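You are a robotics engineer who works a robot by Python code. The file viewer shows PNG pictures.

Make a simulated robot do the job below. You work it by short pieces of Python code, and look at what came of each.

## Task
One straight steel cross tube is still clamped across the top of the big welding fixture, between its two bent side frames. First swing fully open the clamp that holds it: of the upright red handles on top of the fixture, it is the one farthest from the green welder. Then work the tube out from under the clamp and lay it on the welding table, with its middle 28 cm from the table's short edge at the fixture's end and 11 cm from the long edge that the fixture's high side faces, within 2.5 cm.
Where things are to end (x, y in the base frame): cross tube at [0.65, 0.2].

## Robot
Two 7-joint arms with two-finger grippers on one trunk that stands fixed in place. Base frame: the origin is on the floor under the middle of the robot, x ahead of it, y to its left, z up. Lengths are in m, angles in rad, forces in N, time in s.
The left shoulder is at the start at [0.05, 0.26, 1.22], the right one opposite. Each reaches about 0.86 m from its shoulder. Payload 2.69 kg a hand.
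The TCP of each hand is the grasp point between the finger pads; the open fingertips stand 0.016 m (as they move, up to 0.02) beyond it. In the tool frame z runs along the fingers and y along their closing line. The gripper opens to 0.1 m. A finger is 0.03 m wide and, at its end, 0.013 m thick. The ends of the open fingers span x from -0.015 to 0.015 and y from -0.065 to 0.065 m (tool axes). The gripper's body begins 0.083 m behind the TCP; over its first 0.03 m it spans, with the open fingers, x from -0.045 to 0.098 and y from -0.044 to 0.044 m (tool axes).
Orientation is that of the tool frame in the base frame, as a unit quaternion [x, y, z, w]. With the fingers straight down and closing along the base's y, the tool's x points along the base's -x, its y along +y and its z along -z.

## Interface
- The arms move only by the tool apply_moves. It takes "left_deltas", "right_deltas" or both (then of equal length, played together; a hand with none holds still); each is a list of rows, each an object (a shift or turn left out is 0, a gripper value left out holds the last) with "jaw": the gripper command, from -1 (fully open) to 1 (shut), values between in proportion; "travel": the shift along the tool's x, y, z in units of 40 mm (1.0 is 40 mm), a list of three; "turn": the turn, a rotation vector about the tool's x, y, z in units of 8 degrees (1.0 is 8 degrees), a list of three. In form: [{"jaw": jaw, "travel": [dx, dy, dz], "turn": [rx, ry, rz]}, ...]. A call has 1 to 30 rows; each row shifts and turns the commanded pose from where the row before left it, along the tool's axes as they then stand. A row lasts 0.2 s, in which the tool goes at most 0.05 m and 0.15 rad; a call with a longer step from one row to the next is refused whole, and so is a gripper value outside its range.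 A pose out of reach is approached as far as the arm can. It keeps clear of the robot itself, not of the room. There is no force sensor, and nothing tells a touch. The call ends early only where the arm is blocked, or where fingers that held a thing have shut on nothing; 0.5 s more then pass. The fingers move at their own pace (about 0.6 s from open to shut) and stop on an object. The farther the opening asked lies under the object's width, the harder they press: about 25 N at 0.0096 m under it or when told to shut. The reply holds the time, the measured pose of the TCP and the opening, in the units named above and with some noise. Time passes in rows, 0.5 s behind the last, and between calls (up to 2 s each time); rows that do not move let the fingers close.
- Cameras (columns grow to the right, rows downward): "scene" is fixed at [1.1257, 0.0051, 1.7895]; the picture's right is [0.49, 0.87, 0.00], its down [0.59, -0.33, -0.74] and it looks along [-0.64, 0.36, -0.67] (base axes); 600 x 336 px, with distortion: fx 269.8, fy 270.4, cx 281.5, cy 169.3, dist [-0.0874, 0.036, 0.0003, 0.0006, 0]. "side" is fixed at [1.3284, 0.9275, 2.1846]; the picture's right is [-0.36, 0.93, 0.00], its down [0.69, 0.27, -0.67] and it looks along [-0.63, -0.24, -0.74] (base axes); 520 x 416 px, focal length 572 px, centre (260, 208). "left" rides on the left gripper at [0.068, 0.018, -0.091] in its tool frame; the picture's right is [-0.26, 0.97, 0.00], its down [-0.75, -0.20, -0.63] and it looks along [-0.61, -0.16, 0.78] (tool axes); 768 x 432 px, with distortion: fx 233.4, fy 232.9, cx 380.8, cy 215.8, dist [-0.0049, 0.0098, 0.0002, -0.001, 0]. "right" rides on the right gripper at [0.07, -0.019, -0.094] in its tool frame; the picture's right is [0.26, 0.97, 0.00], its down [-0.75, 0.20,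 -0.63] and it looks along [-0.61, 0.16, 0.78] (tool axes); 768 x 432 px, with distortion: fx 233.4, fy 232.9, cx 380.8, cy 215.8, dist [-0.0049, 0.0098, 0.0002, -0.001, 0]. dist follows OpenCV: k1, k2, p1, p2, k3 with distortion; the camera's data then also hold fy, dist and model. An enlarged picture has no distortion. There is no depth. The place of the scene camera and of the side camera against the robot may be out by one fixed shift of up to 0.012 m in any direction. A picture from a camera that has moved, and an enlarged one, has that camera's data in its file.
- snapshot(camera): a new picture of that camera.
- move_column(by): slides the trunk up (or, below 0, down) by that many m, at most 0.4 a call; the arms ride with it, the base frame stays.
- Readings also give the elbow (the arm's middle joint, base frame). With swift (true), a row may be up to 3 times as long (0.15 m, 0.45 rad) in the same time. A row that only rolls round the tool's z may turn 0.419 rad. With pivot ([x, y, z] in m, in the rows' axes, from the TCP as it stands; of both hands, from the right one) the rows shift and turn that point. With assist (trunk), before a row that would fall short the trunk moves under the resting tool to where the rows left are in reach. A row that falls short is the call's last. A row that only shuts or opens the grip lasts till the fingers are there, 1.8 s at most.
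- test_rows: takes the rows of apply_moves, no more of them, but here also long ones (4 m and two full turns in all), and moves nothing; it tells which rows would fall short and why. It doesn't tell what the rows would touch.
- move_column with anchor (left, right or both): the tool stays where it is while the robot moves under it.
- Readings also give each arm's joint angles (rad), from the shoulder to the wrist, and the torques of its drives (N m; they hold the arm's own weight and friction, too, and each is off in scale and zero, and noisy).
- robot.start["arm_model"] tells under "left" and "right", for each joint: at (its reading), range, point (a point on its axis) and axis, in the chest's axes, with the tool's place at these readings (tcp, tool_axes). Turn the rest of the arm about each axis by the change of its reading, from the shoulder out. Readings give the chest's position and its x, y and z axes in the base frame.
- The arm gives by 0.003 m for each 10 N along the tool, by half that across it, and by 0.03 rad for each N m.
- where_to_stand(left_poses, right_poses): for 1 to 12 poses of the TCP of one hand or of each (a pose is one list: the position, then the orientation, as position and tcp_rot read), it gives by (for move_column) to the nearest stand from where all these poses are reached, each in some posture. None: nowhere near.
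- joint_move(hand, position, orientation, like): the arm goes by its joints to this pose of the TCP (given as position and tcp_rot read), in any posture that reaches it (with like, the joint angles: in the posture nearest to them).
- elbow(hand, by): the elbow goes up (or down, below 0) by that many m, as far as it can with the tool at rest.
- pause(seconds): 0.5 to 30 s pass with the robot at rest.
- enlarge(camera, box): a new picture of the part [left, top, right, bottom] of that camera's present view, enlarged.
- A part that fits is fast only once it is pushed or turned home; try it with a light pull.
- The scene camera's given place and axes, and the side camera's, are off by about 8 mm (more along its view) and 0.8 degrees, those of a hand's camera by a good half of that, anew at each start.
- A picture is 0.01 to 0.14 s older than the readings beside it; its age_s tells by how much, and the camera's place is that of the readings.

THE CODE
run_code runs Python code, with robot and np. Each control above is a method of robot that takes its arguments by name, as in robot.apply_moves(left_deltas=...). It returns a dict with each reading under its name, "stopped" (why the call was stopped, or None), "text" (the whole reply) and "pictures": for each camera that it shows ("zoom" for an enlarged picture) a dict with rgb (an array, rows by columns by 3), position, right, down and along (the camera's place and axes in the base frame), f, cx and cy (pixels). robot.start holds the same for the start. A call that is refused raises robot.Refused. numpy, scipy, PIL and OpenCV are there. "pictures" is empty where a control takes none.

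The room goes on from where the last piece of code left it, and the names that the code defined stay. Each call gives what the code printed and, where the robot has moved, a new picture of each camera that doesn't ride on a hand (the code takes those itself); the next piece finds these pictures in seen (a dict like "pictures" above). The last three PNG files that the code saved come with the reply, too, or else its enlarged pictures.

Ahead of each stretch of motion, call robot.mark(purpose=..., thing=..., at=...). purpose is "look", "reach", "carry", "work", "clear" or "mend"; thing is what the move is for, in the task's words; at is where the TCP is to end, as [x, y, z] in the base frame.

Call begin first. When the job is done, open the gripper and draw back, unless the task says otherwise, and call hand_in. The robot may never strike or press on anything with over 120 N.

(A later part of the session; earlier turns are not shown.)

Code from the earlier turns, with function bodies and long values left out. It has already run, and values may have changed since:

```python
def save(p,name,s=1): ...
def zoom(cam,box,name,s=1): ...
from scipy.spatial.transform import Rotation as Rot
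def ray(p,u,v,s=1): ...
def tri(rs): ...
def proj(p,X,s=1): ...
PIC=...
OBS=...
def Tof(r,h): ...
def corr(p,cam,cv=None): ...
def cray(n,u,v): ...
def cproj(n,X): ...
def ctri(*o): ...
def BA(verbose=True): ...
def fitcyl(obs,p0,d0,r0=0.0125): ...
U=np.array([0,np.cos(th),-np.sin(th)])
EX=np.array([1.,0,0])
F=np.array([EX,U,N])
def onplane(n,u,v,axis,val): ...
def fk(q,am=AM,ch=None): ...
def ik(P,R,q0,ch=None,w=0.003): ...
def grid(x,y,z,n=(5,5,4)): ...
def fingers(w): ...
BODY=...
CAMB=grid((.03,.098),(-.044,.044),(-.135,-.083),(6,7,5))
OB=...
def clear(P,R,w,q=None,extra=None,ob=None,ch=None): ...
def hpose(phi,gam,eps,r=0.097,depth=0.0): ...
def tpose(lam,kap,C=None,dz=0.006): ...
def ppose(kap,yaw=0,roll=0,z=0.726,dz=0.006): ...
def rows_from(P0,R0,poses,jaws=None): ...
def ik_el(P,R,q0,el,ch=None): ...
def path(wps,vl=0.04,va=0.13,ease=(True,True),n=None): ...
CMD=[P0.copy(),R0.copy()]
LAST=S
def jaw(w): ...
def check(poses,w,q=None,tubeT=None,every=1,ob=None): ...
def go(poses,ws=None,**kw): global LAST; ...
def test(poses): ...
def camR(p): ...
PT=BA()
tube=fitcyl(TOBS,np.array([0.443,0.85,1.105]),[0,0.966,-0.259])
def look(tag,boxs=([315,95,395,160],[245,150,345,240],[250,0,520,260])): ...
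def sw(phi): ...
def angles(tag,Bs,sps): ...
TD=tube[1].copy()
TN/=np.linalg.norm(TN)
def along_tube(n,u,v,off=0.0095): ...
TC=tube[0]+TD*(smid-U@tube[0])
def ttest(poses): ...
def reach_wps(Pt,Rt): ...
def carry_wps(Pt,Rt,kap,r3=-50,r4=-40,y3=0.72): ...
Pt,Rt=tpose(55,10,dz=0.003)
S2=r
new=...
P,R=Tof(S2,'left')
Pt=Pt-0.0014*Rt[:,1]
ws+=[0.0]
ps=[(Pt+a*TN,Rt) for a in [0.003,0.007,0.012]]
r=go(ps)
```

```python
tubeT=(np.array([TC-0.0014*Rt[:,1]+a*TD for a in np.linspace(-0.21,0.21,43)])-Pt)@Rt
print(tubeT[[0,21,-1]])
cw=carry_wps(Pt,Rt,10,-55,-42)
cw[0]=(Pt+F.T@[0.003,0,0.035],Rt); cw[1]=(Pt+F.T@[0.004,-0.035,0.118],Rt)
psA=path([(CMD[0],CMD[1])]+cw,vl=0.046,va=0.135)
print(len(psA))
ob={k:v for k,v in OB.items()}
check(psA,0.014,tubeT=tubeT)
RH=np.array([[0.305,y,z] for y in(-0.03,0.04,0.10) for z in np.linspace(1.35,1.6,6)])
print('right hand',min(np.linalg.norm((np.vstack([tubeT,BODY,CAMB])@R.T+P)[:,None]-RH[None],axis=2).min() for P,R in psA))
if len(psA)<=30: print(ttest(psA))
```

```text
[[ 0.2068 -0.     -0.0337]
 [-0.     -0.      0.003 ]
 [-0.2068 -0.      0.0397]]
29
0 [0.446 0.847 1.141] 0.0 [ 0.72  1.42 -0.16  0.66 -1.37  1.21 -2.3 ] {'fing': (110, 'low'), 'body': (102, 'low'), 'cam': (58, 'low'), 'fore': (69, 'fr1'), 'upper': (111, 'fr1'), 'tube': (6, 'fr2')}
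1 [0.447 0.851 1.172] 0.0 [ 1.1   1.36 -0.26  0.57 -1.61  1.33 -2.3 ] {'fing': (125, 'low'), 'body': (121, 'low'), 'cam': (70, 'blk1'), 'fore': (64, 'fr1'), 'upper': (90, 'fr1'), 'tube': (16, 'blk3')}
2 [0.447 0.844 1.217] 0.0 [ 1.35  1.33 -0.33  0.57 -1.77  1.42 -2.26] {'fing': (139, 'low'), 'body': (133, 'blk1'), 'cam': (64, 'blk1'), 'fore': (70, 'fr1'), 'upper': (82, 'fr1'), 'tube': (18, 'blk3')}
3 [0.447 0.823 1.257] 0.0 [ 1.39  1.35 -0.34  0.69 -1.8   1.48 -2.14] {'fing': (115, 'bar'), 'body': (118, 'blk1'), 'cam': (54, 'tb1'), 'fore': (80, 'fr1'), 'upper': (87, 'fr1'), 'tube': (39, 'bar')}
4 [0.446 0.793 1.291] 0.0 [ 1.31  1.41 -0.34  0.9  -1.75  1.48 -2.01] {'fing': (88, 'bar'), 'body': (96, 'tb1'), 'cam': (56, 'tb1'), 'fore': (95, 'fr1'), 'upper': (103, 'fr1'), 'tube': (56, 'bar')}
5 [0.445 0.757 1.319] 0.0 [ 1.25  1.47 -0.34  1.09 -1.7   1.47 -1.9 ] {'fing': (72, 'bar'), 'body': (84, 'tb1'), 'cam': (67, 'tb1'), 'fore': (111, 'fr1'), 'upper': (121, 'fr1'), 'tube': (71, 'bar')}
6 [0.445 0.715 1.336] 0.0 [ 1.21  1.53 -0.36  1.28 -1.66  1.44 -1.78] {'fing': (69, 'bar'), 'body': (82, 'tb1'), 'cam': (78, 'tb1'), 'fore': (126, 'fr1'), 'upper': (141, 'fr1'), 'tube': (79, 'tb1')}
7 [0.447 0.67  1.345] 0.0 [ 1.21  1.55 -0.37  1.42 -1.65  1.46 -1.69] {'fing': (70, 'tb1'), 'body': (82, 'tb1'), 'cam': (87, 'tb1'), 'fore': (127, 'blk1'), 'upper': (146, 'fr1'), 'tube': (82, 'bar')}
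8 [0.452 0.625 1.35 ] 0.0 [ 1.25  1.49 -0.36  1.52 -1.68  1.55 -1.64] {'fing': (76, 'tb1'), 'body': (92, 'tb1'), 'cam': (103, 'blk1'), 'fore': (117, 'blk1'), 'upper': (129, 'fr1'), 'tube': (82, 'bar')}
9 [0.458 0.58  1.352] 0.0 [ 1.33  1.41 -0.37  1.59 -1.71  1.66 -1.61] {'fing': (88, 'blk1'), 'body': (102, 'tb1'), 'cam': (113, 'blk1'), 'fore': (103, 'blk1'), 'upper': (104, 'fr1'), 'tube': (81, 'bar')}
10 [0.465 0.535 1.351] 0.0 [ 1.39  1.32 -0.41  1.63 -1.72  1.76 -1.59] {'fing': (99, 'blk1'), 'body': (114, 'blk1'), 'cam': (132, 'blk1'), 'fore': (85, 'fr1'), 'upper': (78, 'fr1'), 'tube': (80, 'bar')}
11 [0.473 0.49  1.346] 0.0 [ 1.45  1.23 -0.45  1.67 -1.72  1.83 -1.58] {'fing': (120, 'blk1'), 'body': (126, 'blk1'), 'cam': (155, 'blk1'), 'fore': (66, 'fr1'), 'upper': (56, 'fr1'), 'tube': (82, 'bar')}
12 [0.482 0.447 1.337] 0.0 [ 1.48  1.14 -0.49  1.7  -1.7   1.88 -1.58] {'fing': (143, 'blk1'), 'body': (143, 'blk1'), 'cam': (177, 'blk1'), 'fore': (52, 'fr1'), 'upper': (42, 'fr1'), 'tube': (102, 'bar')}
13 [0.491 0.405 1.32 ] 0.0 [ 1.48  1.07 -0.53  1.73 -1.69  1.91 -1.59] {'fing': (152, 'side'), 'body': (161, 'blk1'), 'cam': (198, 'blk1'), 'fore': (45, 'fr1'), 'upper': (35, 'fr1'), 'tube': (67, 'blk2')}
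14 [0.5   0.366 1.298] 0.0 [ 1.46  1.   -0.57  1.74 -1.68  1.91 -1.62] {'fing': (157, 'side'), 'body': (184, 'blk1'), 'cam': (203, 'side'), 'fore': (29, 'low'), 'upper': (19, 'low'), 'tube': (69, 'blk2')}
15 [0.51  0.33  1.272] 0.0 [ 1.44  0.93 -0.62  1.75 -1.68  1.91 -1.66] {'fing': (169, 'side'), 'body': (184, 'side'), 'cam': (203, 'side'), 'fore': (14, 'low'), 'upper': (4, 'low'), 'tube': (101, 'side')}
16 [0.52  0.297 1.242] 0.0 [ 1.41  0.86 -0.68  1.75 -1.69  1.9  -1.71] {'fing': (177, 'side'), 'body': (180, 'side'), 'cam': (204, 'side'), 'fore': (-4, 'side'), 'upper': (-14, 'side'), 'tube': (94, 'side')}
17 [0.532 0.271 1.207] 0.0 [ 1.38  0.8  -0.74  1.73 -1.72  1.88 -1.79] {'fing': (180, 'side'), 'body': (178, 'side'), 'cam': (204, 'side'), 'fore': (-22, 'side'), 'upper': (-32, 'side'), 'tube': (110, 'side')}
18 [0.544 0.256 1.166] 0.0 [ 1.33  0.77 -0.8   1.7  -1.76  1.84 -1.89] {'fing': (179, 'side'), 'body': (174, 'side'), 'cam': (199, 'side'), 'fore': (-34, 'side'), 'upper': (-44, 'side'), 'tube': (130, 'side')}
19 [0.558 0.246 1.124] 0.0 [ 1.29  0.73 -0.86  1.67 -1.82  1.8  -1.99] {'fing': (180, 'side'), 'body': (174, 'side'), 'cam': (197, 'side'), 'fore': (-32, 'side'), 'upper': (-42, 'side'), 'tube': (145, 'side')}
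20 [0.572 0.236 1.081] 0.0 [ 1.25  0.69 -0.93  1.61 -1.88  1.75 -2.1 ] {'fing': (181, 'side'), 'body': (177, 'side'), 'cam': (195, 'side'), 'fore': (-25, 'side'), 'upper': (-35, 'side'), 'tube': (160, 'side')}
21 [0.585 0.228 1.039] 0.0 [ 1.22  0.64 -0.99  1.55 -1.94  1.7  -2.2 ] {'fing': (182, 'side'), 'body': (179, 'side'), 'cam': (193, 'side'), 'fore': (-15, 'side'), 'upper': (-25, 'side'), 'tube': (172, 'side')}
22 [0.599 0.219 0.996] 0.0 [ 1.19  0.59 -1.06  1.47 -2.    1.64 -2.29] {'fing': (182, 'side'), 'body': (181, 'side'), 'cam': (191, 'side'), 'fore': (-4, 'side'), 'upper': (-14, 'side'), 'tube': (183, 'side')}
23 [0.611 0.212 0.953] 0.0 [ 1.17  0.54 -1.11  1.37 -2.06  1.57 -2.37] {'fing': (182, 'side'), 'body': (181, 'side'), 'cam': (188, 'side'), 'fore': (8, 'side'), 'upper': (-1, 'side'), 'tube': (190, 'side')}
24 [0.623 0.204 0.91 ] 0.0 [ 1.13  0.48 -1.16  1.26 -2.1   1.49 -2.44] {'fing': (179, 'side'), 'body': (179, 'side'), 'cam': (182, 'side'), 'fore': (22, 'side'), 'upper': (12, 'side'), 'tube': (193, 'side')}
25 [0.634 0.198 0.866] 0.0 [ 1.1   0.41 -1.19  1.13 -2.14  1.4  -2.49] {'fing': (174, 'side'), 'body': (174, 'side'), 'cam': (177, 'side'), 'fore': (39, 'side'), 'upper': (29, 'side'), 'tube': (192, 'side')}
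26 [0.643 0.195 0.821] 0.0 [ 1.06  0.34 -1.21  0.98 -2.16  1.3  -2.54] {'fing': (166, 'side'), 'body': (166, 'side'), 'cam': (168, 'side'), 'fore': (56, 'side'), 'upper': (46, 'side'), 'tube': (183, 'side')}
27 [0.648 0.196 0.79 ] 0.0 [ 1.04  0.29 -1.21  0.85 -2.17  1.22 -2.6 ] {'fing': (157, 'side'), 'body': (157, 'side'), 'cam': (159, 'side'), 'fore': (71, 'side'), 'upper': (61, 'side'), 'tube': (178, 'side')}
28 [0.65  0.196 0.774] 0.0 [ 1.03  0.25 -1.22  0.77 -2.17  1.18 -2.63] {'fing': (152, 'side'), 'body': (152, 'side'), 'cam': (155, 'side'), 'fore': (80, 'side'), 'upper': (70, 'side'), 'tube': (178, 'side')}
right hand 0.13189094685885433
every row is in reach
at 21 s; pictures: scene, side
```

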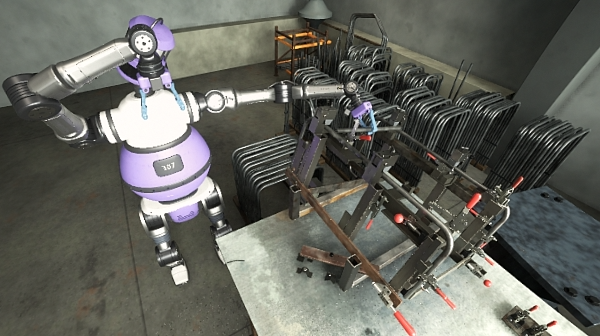

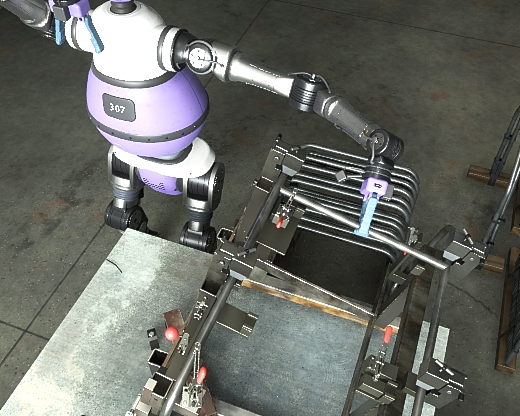

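```python
for n,uv in [('z2',(215,300)),('z2',(160,450)),('z2',(250,228)),('R0',(1600,325)),('R0',(1800,385)),('R0',(1460,277)),('R0',(1330,392))]: X=onplane(n,*uv,U,0.299); print('leg',F@X,np.linalg.norm(X-[0.05,0.26,1.22]))
for k,o in {'sqtop':[('z1',281,388),('z2',340,366)],'sqtop2':[('z1',324,321),('z2',302,333),('z3',196,152)],'bolt':[('z1',283,350),('z2',242,388)],'rust':[('a4',1342,308),('z2',103,568)],'rust2':[('a4',1256,268),('z2',84,618)],'blkbot':[('z2',255,295),('t3',162,420)]}.items():
    X,e=ctri(*o); print(k,F@X,e,np.linalg.norm(X-[0.05,0.26,1.22]))
OB['side']=[(.33,1.15),(.225,.40),(0.85,1.275)]; OB['low']=[(.33,1.0),(.225,.40),(0.95,1.265)]; OB['leg']=[(.27,.33),(.285,.312),(0.95,1.30)]
OB['post']=[(.38,.95),(.19,.30),(0.8,1.03)]; OB['farside']=[(.7,1.15),(.17,.3),(0.9,1.28)]
def swivel(P,R,ang):
    sh=np.array([0.05,0.26,1.22]); W=P-0.205*R[:,2]; d=np.linalg.norm(W-sh); a=(W-sh)/d
    l=(0.3306**2-0.3206**2+d*d)/(2*d); rr=np.sqrt(max(0.3306**2-l*l,0))
    o=np.cross([0,0,1],a); o/=np.linalg.norm(o); up=np.cross(a,o)
    return sh+l*a+rr*(np.cos(ang)*o+np.sin(ang)*up),W
def dist_ob(X):
    Xf=X@F.T; return min((np.linalg.norm(np.maximum(np.maximum(np.array(b)[:,0]-Xf,Xf-np.array(b)[:,1]),0),axis=1).min(),n) for n,b in OB.items())
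def swcheck(ps):
    for i,(P,R) in enumerate(ps):
        print(i,[int(1000*dist_ob(np.linspace(*swivel(P,R,np.radians(a)),15))[0]) for a in [30,0,-30,-60,-90,-120]])
swcheck(psA)
```

```text
leg [0.2629 0.299  1.2073] 0.4231253442250042
leg [0.2569 0.299  1.0893] 0.4466622472593374
leg [0.2732 0.299  1.2636] 0.4270218638483829
leg [0.2652 0.299  1.0951] 0.44859744501725907
leg [0.261  0.299  1.2107] 0.4218816116029937
leg [0.2677 0.299  0.9689] 0.5062131973971553
leg [0.414  0.299  0.9256] 0.6059427848485242
sqtop [0.4353 0.2475 1.2654] [0.5, 0.5] 0.4962471267718822
sqtop2 [0.3974 0.2491 1.2639] [1.0, 0.2, 0.8] 0.46845213108343237
bolt [0.377  0.2379 1.2163] [0.6, 0.6] 0.44641351598680845
rust [0.3054 0.2404 1.0335] [0.0, 0.0] 0.4508322146344927
rust2 [0.3056 0.2378 0.9934] [0.7, 0.7] 0.4695411740743979
blkbot [0.3551 0.2447 1.2642] [0.4, 0.4] 0.4348604163117973
0 [141, 138, 120, 96, 68, 43]
1 [145, 144, 127, 104, 79, 61]
2 [159, 155, 145, 119, 93, 79]
3 [181, 174, 160, 130, 96, 82]
4 [196, 191, 174, 135, 89, 80]
5 [205, 201, 187, 139, 84, 68]
6 [208, 206, 192, 138, 78, 63]
7 [209, 208, 191, 133, 77, 68]
8 [216, 214, 187, 126, 81, 84]
9 [225, 216, 182, 115, 81, 108]
10 [234, 219, 176, 102, 73, 134]
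11 [245, 220, 165, 90, 76, 164]
12 [253, 215, 150, 87, 95, 195]
13 [255, 204, 131, 79, 121, 224]
14 [253, 188, 112, 73, 148, 251]
15 [247, 169, 102, 82, 175, 274]
16 [237, 148, 90, 98, 198, 292]
17 [223, 129, 76, 114, 212, 304]
18 [205, 113, 75, 123, 210, 305]
19 [189, 107, 79, 131, 210, 303]
20 [176, 107, 86, 140, 214, 301]
21 [171, 101, 95, 149, 220, 295]
22 [176, 106, 106, 153, 225, 291]
23 [181, 119, 119, 158, 230, 286]
24 [183, 134, 133, 165, 232, 281]
25 [192, 151, 149, 173, 234, 274]
26 [204, 168, 163, 181, 233, 263]
27 [212, 182, 169, 188, 232, 253]
28 [218, 191, 175, 193, 231, 248]
at 21 s; pictures: none, as the robot has not moved
```

```python
OB['side']=[(.35,1.15),(.233,.40),(0.85,1.275)]; OB['low']=[(.35,1.0),(.233,.40),(0.95,1.265)]; OB['leg']=[(.25,.273),(.289,.309),(0.95,1.25)]; OB['bend']=[(.258,.31),(.289,.309),(1.24,1.285)]
OB['fr1']=[(.28,1.0),(.289,.309),(1.28,1.303)]; OB['rust']=[(.303,1.1),(.233,.245),(.99,1.036)]; OB['post']=[(.40,.95),(.19,.30),(0.8,1.02)]
swcheck(psA)
q=np.array(LAST['left_joint angles'])
for i,(P,R) in enumerate(psA):
    q,e=ik(P,R,q); el=fk(q)[2][3]; a=min(range(-180,180,2),key=lambda a:np.linalg.norm(swivel(P,R,np.radians(a))[0]-el)); print(i,a,el.round(2),clear(P,R,0.014,q)['fore'],end=' | ')
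```

```text
0 [141, 141, 120, 93, 63, 40]
1 [145, 144, 129, 104, 78, 63]
2 [159, 155, 145, 120, 94, 84]
3 [181, 174, 160, 130, 97, 88]
4 [196, 191, 174, 135, 90, 82]
5 [205, 201, 187, 138, 84, 68]
6 [208, 206, 192, 136, 78, 63]
7 [209, 208, 191, 131, 77, 68]
8 [216, 214, 187, 123, 81, 84]
9 [225, 216, 182, 111, 81, 108]
10 [234, 219, 176, 98, 85, 136]
11 [245, 220, 165, 87, 93, 167]
12 [253, 215, 150, 88, 107, 198]
13 [255, 204, 131, 88, 130, 226]
14 [253, 188, 114, 88, 156, 252]
15 [247, 169, 102, 97, 183, 275]
16 [237, 148, 92, 110, 206, 294]
17 [223, 129, 89, 124, 220, 310]
18 [205, 113, 91, 134, 218, 313]
19 [189, 107, 95, 142, 218, 311]
20 [176, 107, 100, 151, 222, 301]
21 [171, 113, 108, 160, 228, 295]
22 [176, 117, 118, 167, 233, 291]
23 [187, 128, 130, 171, 235, 286]
24 [191, 142, 144, 177, 237, 281]
25 [200, 159, 159, 183, 237, 274]
26 [212, 176, 173, 189, 236, 263]
27 [220, 190, 178, 194, 234, 253]
28 [226, 198, 182, 198, 233, 248]
0 -34 [0.1  0.59 1.19] (67, 'bend') | 1 -48 [0.13 0.58 1.2 ] (63, 'bend') | 2 -58 [0.14 0.58 1.22] (72, 'bend') | 3 -60 [0.13 0.58 1.23] (81, 'bend') | 4 -54 [0.11 0.58 1.22] (96, 'bend') | 5 -48 [0.1  0.59 1.23] (111, 'bend') | 6 -44 [0.08 0.59 1.23] (126, 'blk1') | 7 -42 [0.07 0.59 1.23] (127, 'blk1') | 8 -44 [0.09 0.59 1.23] (117, 'blk1') | 9 -46 [0.11 0.58 1.22] (103, 'bend') | 10 -48 [0.14 0.58 1.22] (83, 'bend') | 11 -48 [0.17 0.57 1.22] (63, 'bend') | 12 -48 [0.2  0.56 1.22] (51, 'bend') | 13 -44 [0.22 0.54 1.22] (46, 'bend') | 14 -42 [0.24 0.53 1.22] (47, 'bend') | 15 -40 [0.26 0.52 1.21] (42, 'blk1') | 16 -36 [0.27 0.5  1.2 ] (39, 'blk1') | 17 -34 [0.29 0.49 1.19] (40, 'blk1') | 18 -32 [0.29 0.48 1.18] (43, 'blk1') | 19 -30 [0.3  0.47 1.16] (45, 'low') | 20 -28 [0.31 0.46 1.15] (49, 'low') | 21 -26 [0.31 0.44 1.14] (56, 'low')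 | 22 -24 [0.32 0.43 1.13] (64, 'low') | 23 -22 [0.32 0.41 1.11] (76, 'low') | 24 -22 [0.33 0.39 1.1 ] (89, 'low') | 25 -22 [0.33 0.37 1.09] (105, 'low') | 26 -22 [0.33 0.35 1.07] (123, 'low') | 27 -22 [0.33 0.33 1.06] (131, 'post') | 28 -22 [0.33 0.32 1.06] (135, 'post') |
at 21 s; pictures: none, as the robot has not moved
```

```python
robot.mark(purpose='carry',thing='cross tube',at=ppose(10,dz=0.003)[0].tolist())
r=go(psA); S4=r
look('r0',([190,190,370,336],[0,230,220,416],[150,0,650,350]))
```

```text
stopped None t 27.0 P [0.648  0.1956 0.7738] err(x,s,h) mm [-2.5 -0.3 -0.3] rot err [ 0.     0.    -0.002] w 0.0126
q [1.086, 0.267, -1.361, 0.773, -2.047, 1.138, -2.601] tau [19.54, -0.01, 5.06, 2.37, -0.01, -0.27, 0.06] elbow [0.3362, 0.3276, 1.0716] chest [0.0007, 0.0017, 1.2197]
at 27 s; pictures: scene, side, r0L.png, r0S.png, r0D.png
```

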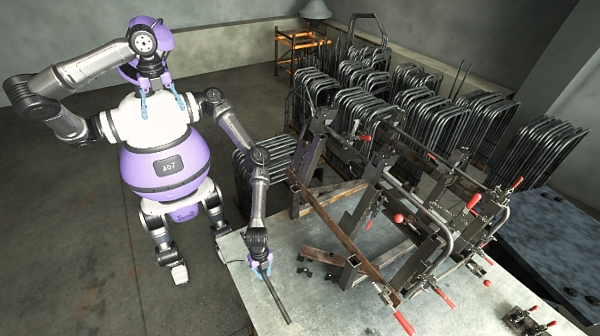

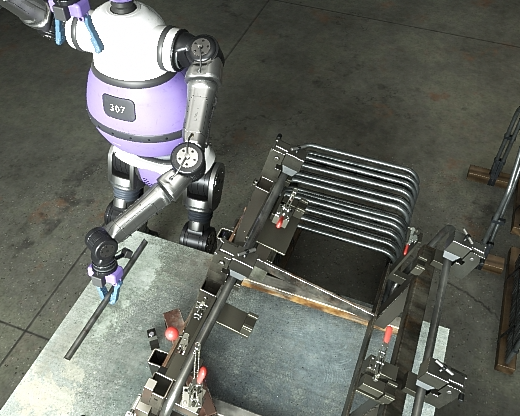

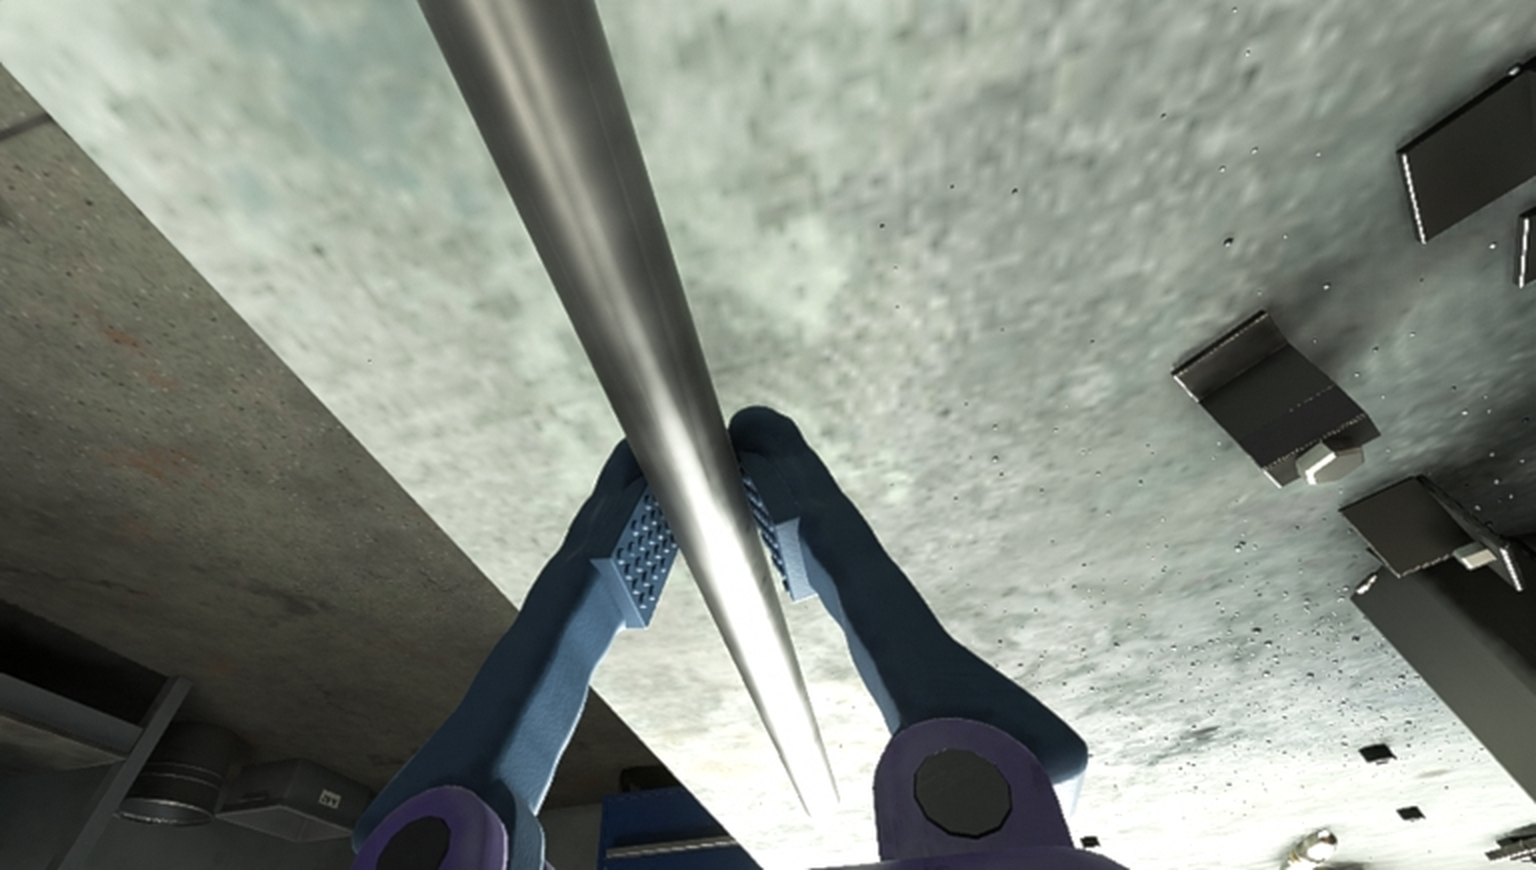

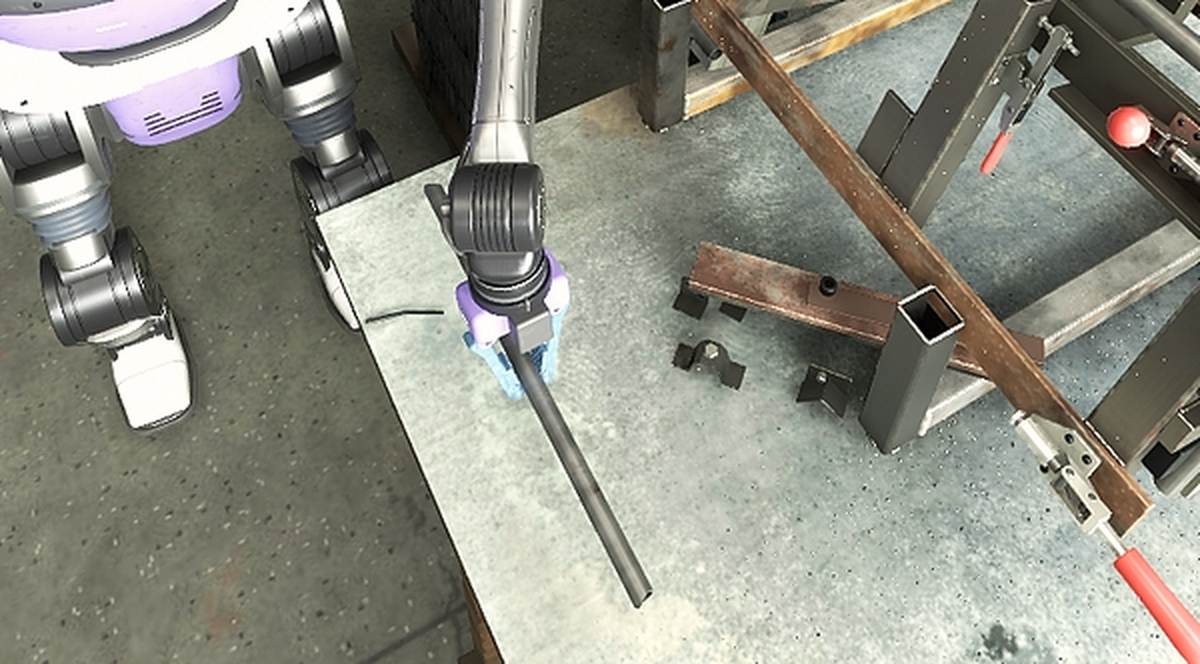

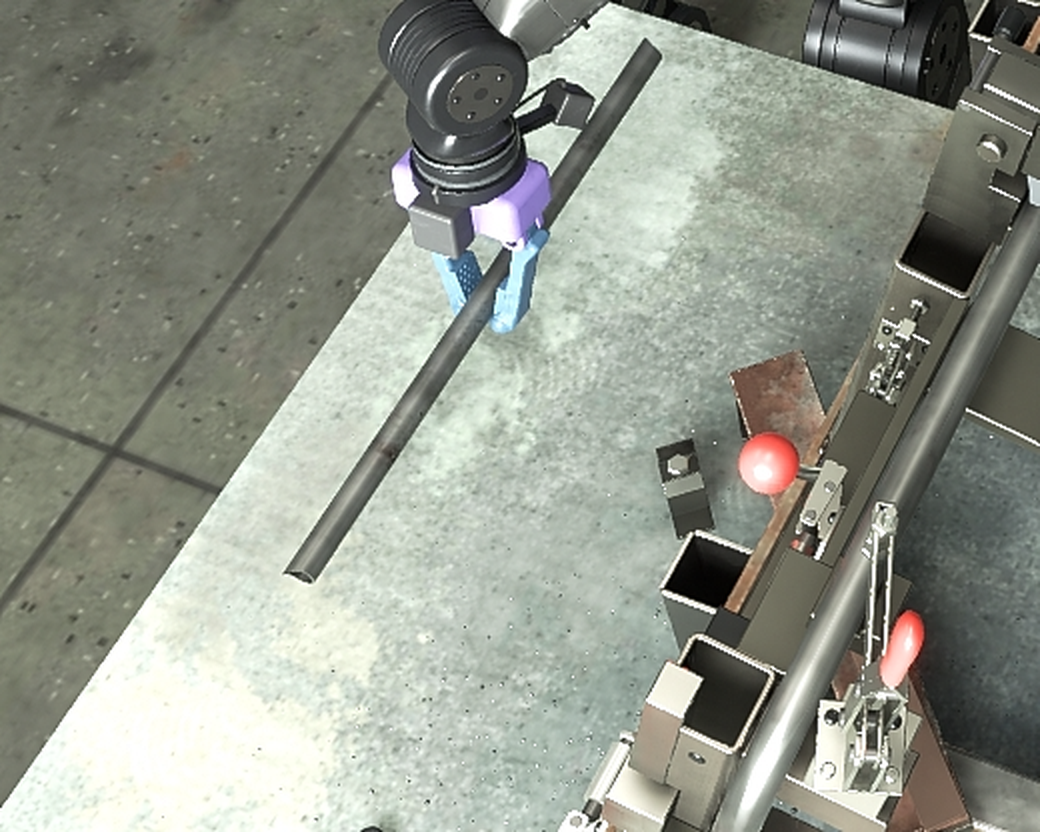

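```python
for uv in [(882,226),(1015,190),(1229,242),(1164,115),(1173,373),(1265,311),(1398,152)]:
    X=onplane('r0L',*uv,np.array([0,0,1.]),0.717); print(uv,X,cproj('a2',X),cproj('a1',X),cproj('a5',X))
print('hex',cproj('r0L',PT['hex']))
for uv in [(200,272),(500,590),(700,797)]: print('edge',onplane('r0L',*uv,np.array([0,0,1.]),0.717))
for uv in [(300,385),(50,734)]: print('edgeD',onplane('r0D',*uv,np.array([0,0,1.]),0.717))
u1=zoom('left',[450,20,720,240],'u1.png',2)
u2=zoom('scene',[255,235,325,290],'u2.png',2.5)
u3=zoom('side',[110,275,190,355],'u3.png',2.5)
PIC.update({'u1':(u1,2,'left'),'u2':(u2,2.5,'scene'),'u3':(u3,2.5,'side')})
```

```text
(882, 226) [0.624 0.246 0.717] [770.4476 626.8724] [ 460.6463 1026.4504] [281.8782  75.8018]
(1015, 190) [0.6243 0.2759 0.717 ] [827.0916 598.5296] [ 557.0341 1060.7199] [358.9877 103.2171]
(1229, 242) [0.651 0.329 0.717] [953.246  594.4216] [ 684.9411 1202.1218] [461.3122 216.3376]
(1164, 115) [0.6175 0.305  0.717 ] [873.8515 559.3774] [ 663.929  1073.2384] [444.5027 113.2319]
(1173, 373) [0.6892 0.3276 0.717 ] [993.2337 663.9856] [ 612.0404 1319.8378] [402.9923 310.5094]
(1265, 311) [0.6744 0.346  0.717 ] [1010.174   619.2877] [ 700.5582 1295.0347] [473.8058 290.6671]
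(1398, 152) [0.6392 0.3586 0.717 ] [993.8469 546.4686] [ 804.3931 1200.4927] [556.8729 215.0343]
hex [1341.4466  460.7884]
edge [0.5904 0.0865 0.717 ]
edge [0.7263 0.0857 0.717 ]
edge [1.0149 0.0874 0.717 ]
edgeD [0.7253 0.0866 0.717 ]
edgeD [0.9793 0.0813 0.717 ]
u1.png (435, 768, 3) {'position': array([0.5678, 0.2125, 0.851 ]), 'right': array([0.2563, 0.9656, 0.0439]), 'down': array([ 0.6276, -0.2007,  0.7522]), 'along': array([ 0.7352, -0.1652, -0.6575]), 'f': 461.3, 'cx': 8.0, 'cy': 387.1, 'age_s': 0.091}
u2.png (332, 600, 3) {'position': array([1.1257, 0.0051, 1.7895]), 'right': array([0.4896, 0.8719, 0.    ]), 'down': array([ 0.5875, -0.3299, -0.7389]), 'along': array([-0.6443,  0.3618, -0.6738]), 'f': 1579.3, 'cx': 249.6, 'cy': -385.8, 'age_s': 0.093}
u3.png (416, 520, 3) {'position': array([1.3284, 0.9275, 2.1846]), 'right': array([-0.3603,  0.9328,  0.    ]), 'down': array([ 0.6915,  0.2671, -0.6712]), 'along': array([-0.6261, -0.2418, -0.7413]), 'f': 2971.7, 'cx': 832.0, 'cy': -348.4, 'age_s': 0.095}
at 27 s; pictures: u1.png, u2.png, u3.png
```

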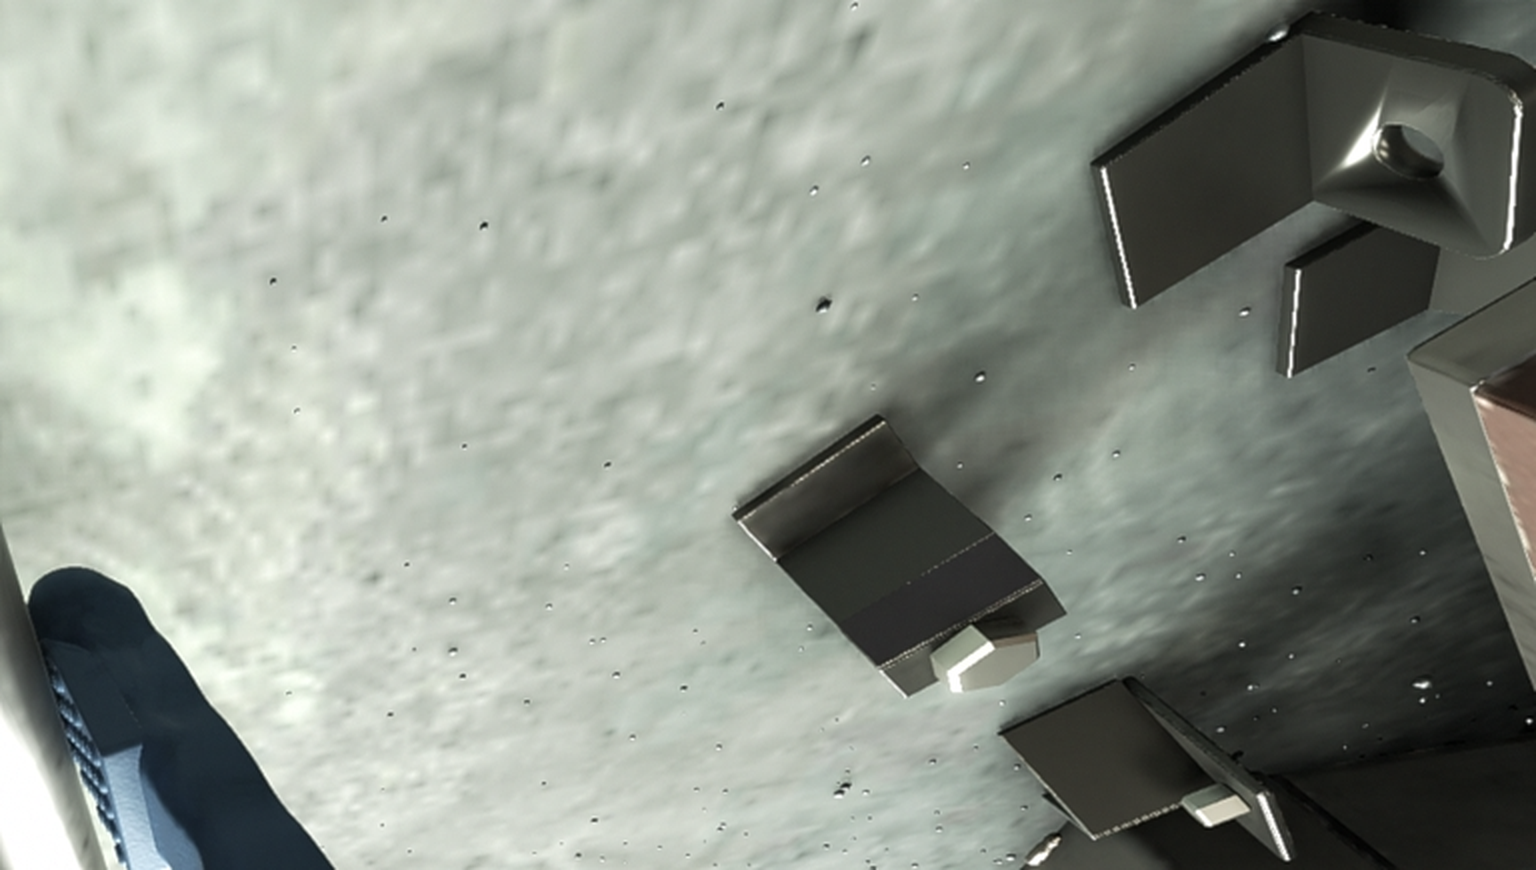

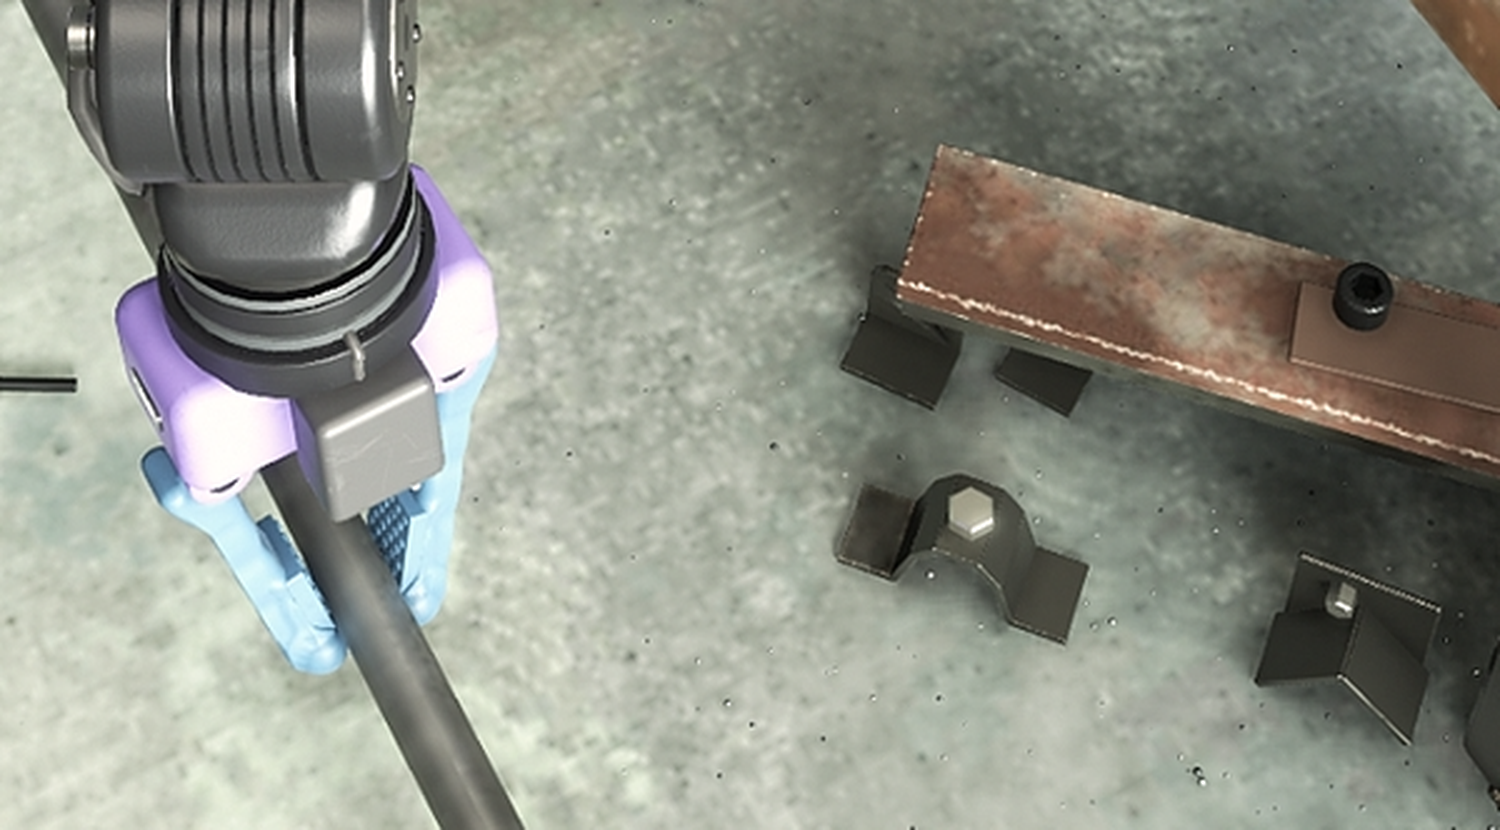

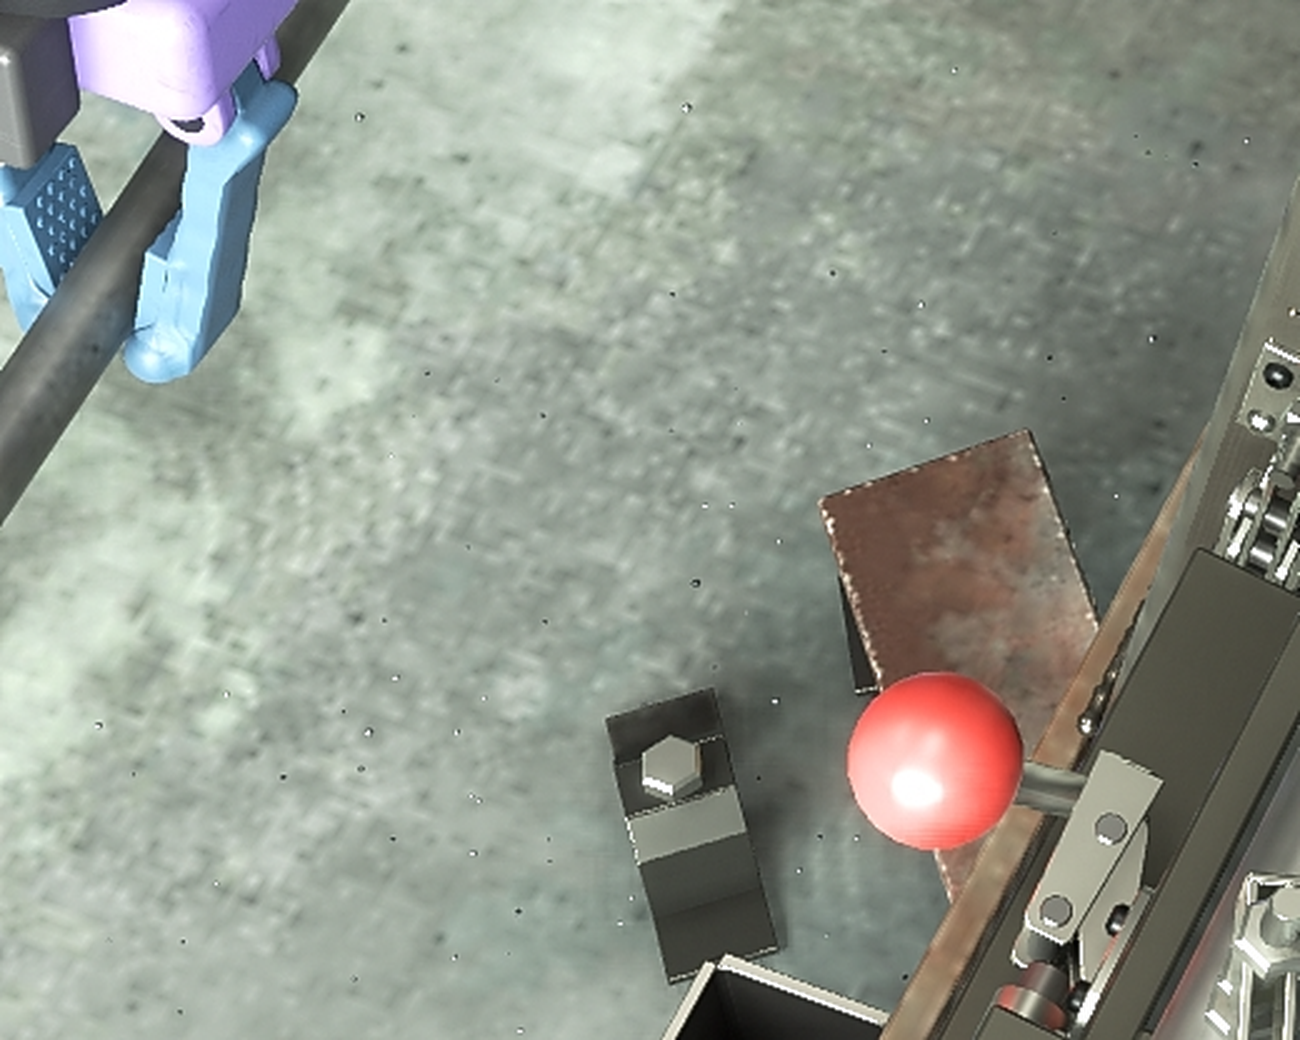

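```python
NEW={'d1':[('u1',823,304),('u2',773,446),('u3',696,583)],'d2':[('u1',484,226),('u2',569,454),('u3',543,415)],'d3':[('u1',273,281),('u2',476,499),('u3',428,373)],'d4':[('u1',453,651),('u2',728,703),('u3',368,732)],'d5':[('u1',594,820),('u2',913,828),('u3',0,0)][:2],
'br':[('u1',737,519),('u2',835,556),('u3',606,719)]}
del NEW['d5']
for k,o in NEW.items(): print(k,*ctri(*o))
OBS.update(NEW); OBS['hex'].append(('u1',998,664))
PT=BA(False)
for k in list(NEW)+['corner','w1','w2','hex']: print(k,PT[k])
tb=fitcyl([('r0L',445,52),('r0L',604,25),('r0L',600,385),('r0L',708,360),('r0L',742,675),('r0L',800,665),('u2',435,815),('u2',518,815),('u2',372,688),('u2',440,665),('u3',10,355),('u3',30,480),('u3',335,20),('r0D',310,535),('r0D',330,555),('r0D',622,70),('r0D',648,82)],np.array([0.65,0.196,0.771]),[1,0,0]); print(tb)
Z=np.array([0,0,1.]); print(onplane('r0D',652,49,Z,tb[0][2]-0.22*tb[1][2]),onplane('r0D',300,576,Z,tb[0][2]+0.22*tb[1][2]))
P,R=Tof(S4,'left'); print('lowest finger point below TCP',(fingers(0.0195)@R.T)[:,2].min())
print('finger ball', onplane('u3',153,353,np.array([0,1.,0]),P[1]+0.0145)-P, onplane('u2',320,647,EX,P[0]+0.010)-P)
```

```text
d1 [0.6485 0.3279 0.7187] [1.2, 0.5, 1.0]
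d2 [0.6226 0.2753 0.7194] [1.0, 0.6, 1.2]
d3 [0.622  0.2457 0.7197] [0.8, 0.7, 1.0]
d4 [0.707  0.2786 0.719 ] [0.4, 0.3, 0.5]
br [0.6862 0.3259 0.7204] [1.0, 0.7, 1.0]
scene [-0.011   0.0049  0.0046  0.0052  0.0089 -0.0155]
side [-0.007   0.0098  0.004  -0.0136  0.0019  0.0057]
left [ 0.0036  0.0005 -0.0133 -0.0042 -0.0022 -0.0075]
right [ 0.0014  0.0009  0.0011 -0.0027 -0.0045  0.0051]
[ 0.0114  0.0322 -0.0726  0.009   0.0434 -0.0191] 29.27346864783526
sd A [0.0006 0.001  0.0018] corner [0.0011 0.0008 0.0026]
d1 [0.6495 0.3279 0.7179]
d2 [0.6236 0.2753 0.7186]
d3 [0.623  0.2456 0.7187]
d4 [0.7083 0.2787 0.7183]
br [0.6874 0.3261 0.7197]
corner [0.3717 0.0853 0.7166]
w1 [0.5089 0.0896 0.7186]
w2 [0.536  0.159  0.7184]
hex [0.7055 0.3569 0.7496]
(array([0.65  , 0.195 , 0.7742]), array([ 0.9997, -0.0208, -0.0105]), np.float64(0.00905114794956993), array([-0.4171, -0.0911, -0.1179,  0.5485, -1.3274,  1.3736,  0.3246,
       -0.0043,  0.5653, -0.5899,  0.7044, -0.1539, -0.3817, -0.4151,
       -1.2089,  0.7743,  0.4167]))
[0.4373 0.1985 0.7765] [0.861  0.1905 0.7719]
lowest finger point below TCP -0.02257077756250304
finger ball [ 0.0166  0.0145 -0.0046] [ 0.01   -0.0151 -0.0169]
at 27 s; pictures: none, as the robot has not moved
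```

```python
Rp=Rot.from_rotvec([0,-0.008,0.018]).as_matrix()@CMD[1]
Pp=np.array([0.651,0.198,0.740])
ps=path([(CMD[0],CMD[1]),(Pp,Rp)],vl=0.012)
robot.mark(purpose='carry',thing='cross tube',at=Pp.tolist())
r=go(ps)
BX=([225,225,315,330],[40,235,190,375],[250,60,520,280])
look('r1',BX)
```

```text
stopped None t 28.9 P [0.6493 0.1961 0.7409] err(x,s,h) mm [-1.7 -2.1  0.4] rot err [-0.001 -0.002 -0.004] w 0.0126
q [1.049, 0.206, -1.368, 0.639, -2.049, 1.052, -2.639] tau [18.73, -0.61, 4.09, 2.09, -0.08, -0.38, 0.1] elbow [0.333, 0.3102, 1.0593] chest [0.0006, 0.0017, 1.2197]
at 29 s; pictures: scene, side, r1L.png, r1S.png, r1D.png
```

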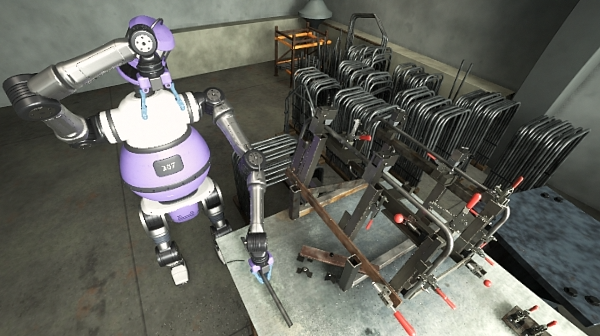

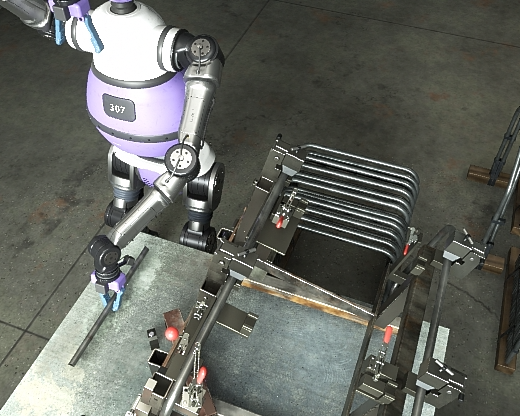

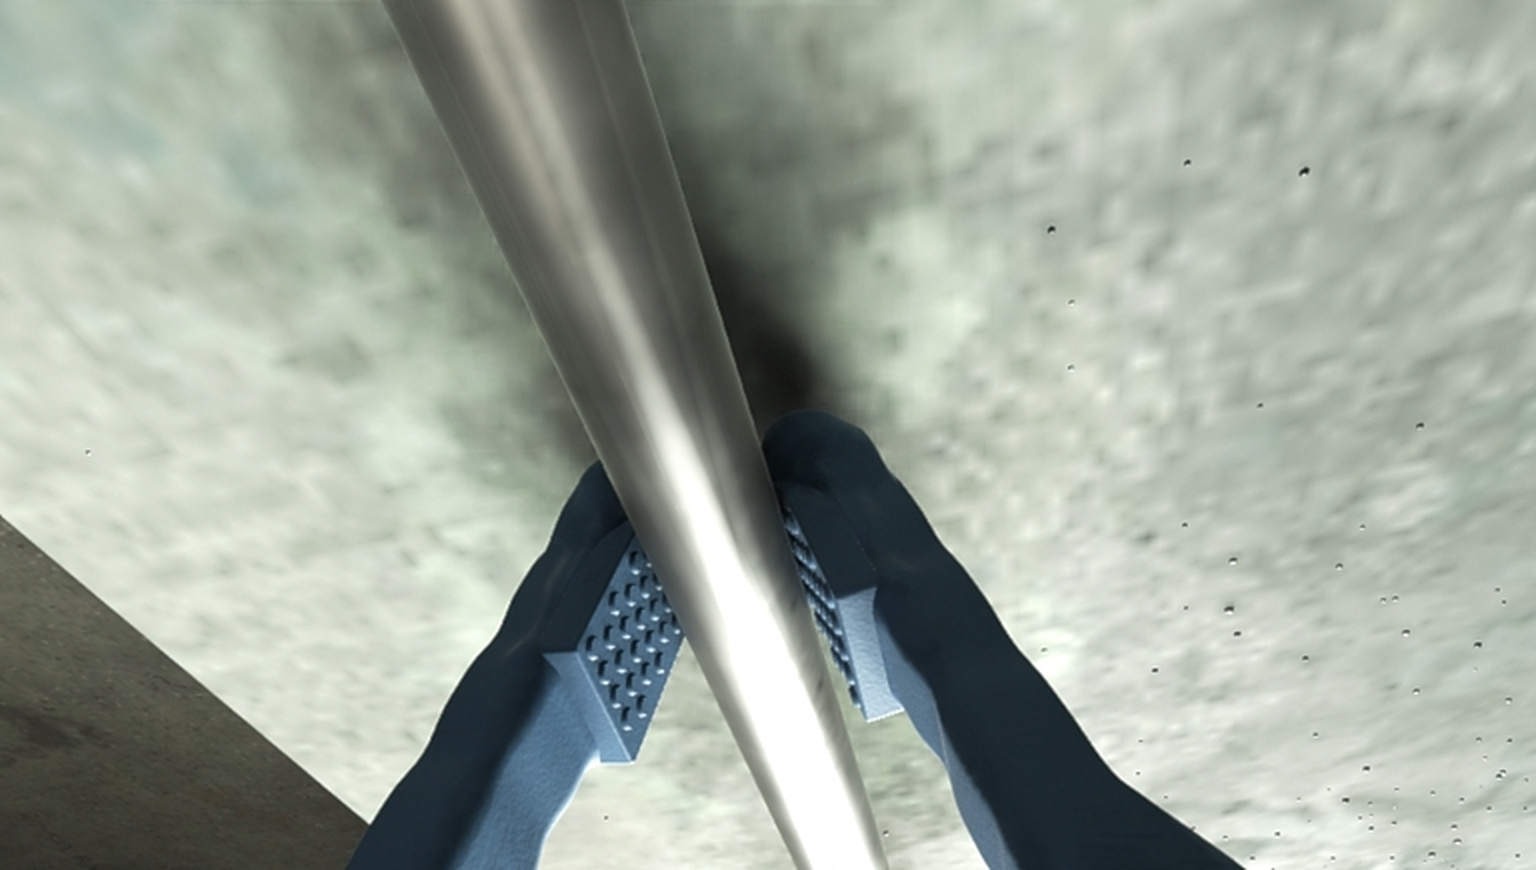

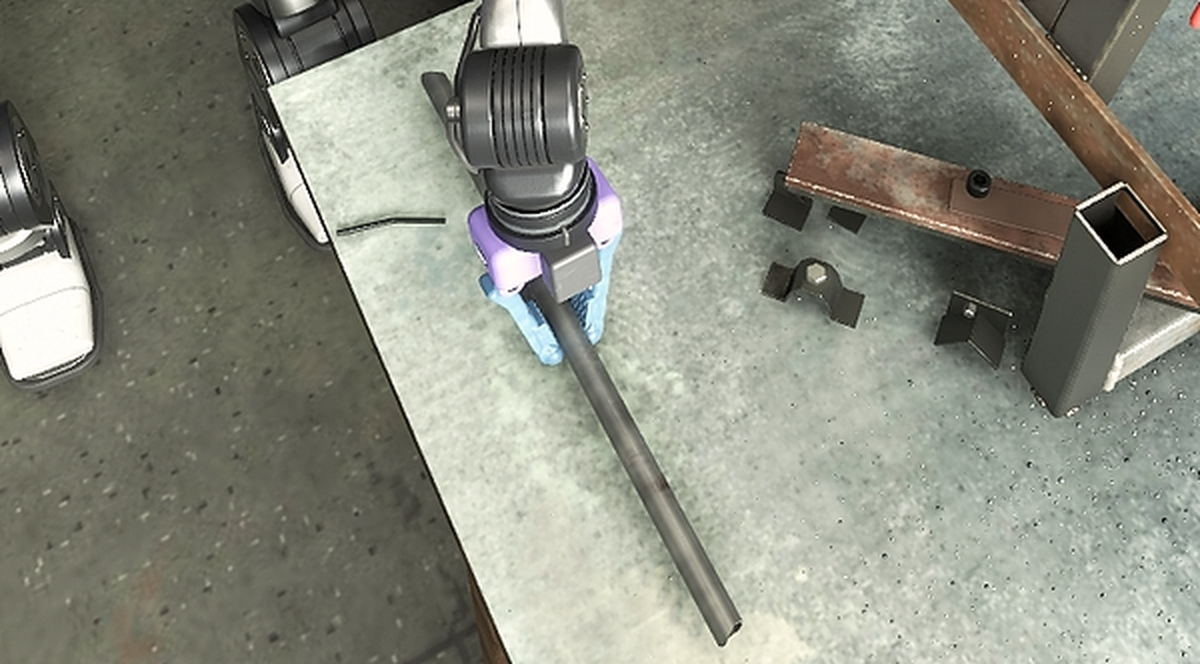

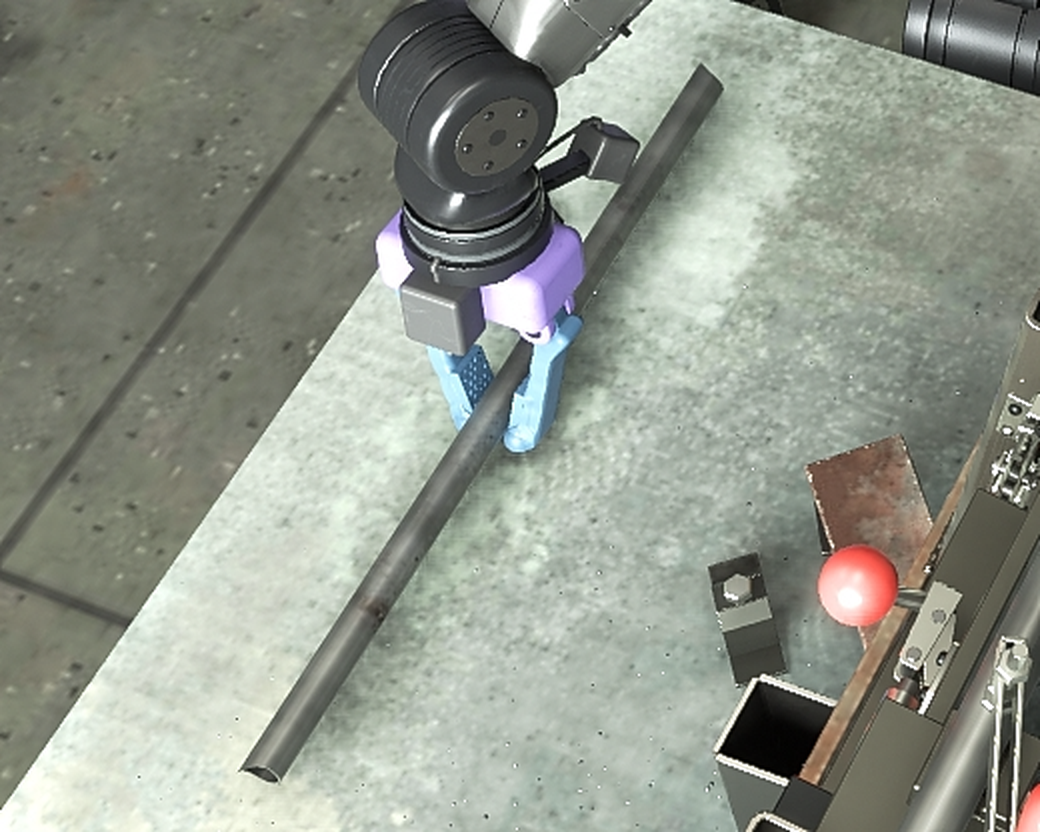

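```python
for k,uv in {'d3':(1051,230),'d2':(1304,172),'d4':(1229,610)}.items():
    print(k,ctri(NEW[k][0],('r1L',*uv)),ctri(('r1L',*uv),*NEW[k][1:]))
P,R=Tof(LAST,'left')
tb=fitcyl([('r1L',400,35),('r1L',634,35),('r1L',500,250),('r1L',700,250),('r1L',580,415),('r1L',748,405),('r1L',765,808),('r1L',870,808),('r1S',705,613),('r1S',732,603),('r1S',592,395),('r1S',610,380),('r1D',262,738),('r1D',296,754),('r1D',680,94),('r1D',708,110)],np.array([0.65,0.196,0.74]),[1,0,0]); print(tb,P)
```

```text
d3 (array([0.6317, 0.2498, 0.6995]), [0.4, 0.4]) (array([0.6219, 0.2456, 0.7167]), [0.5, 0.3, 0.6])
d2 (array([0.6298, 0.2816, 0.7041]), [0.7, 0.7]) (array([0.6224, 0.2754, 0.7166]), [0.5, 0.4, 0.6])
d4 (array([0.7199, 0.2841, 0.7069]), [0.4, 0.4]) (array([0.7075, 0.2788, 0.7166]), [0.8, 0.5, 1.0])
(array([0.65  , 0.1976, 0.7429]), array([1.    , 0.0001, 0.0055]), np.float64(0.008392884106257234), array([ 0.1376,  0.4063,  0.2942,  0.502 ,  0.1488,  0.6415,  0.3606,
        0.8443, -0.5946, -0.1622, -0.5838, -2.0622,  0.1461, -0.1219,
        0.147 , -0.1039])) [0.6493 0.1961 0.7409]
at 29 s; pictures: none, as the robot has not moved
```

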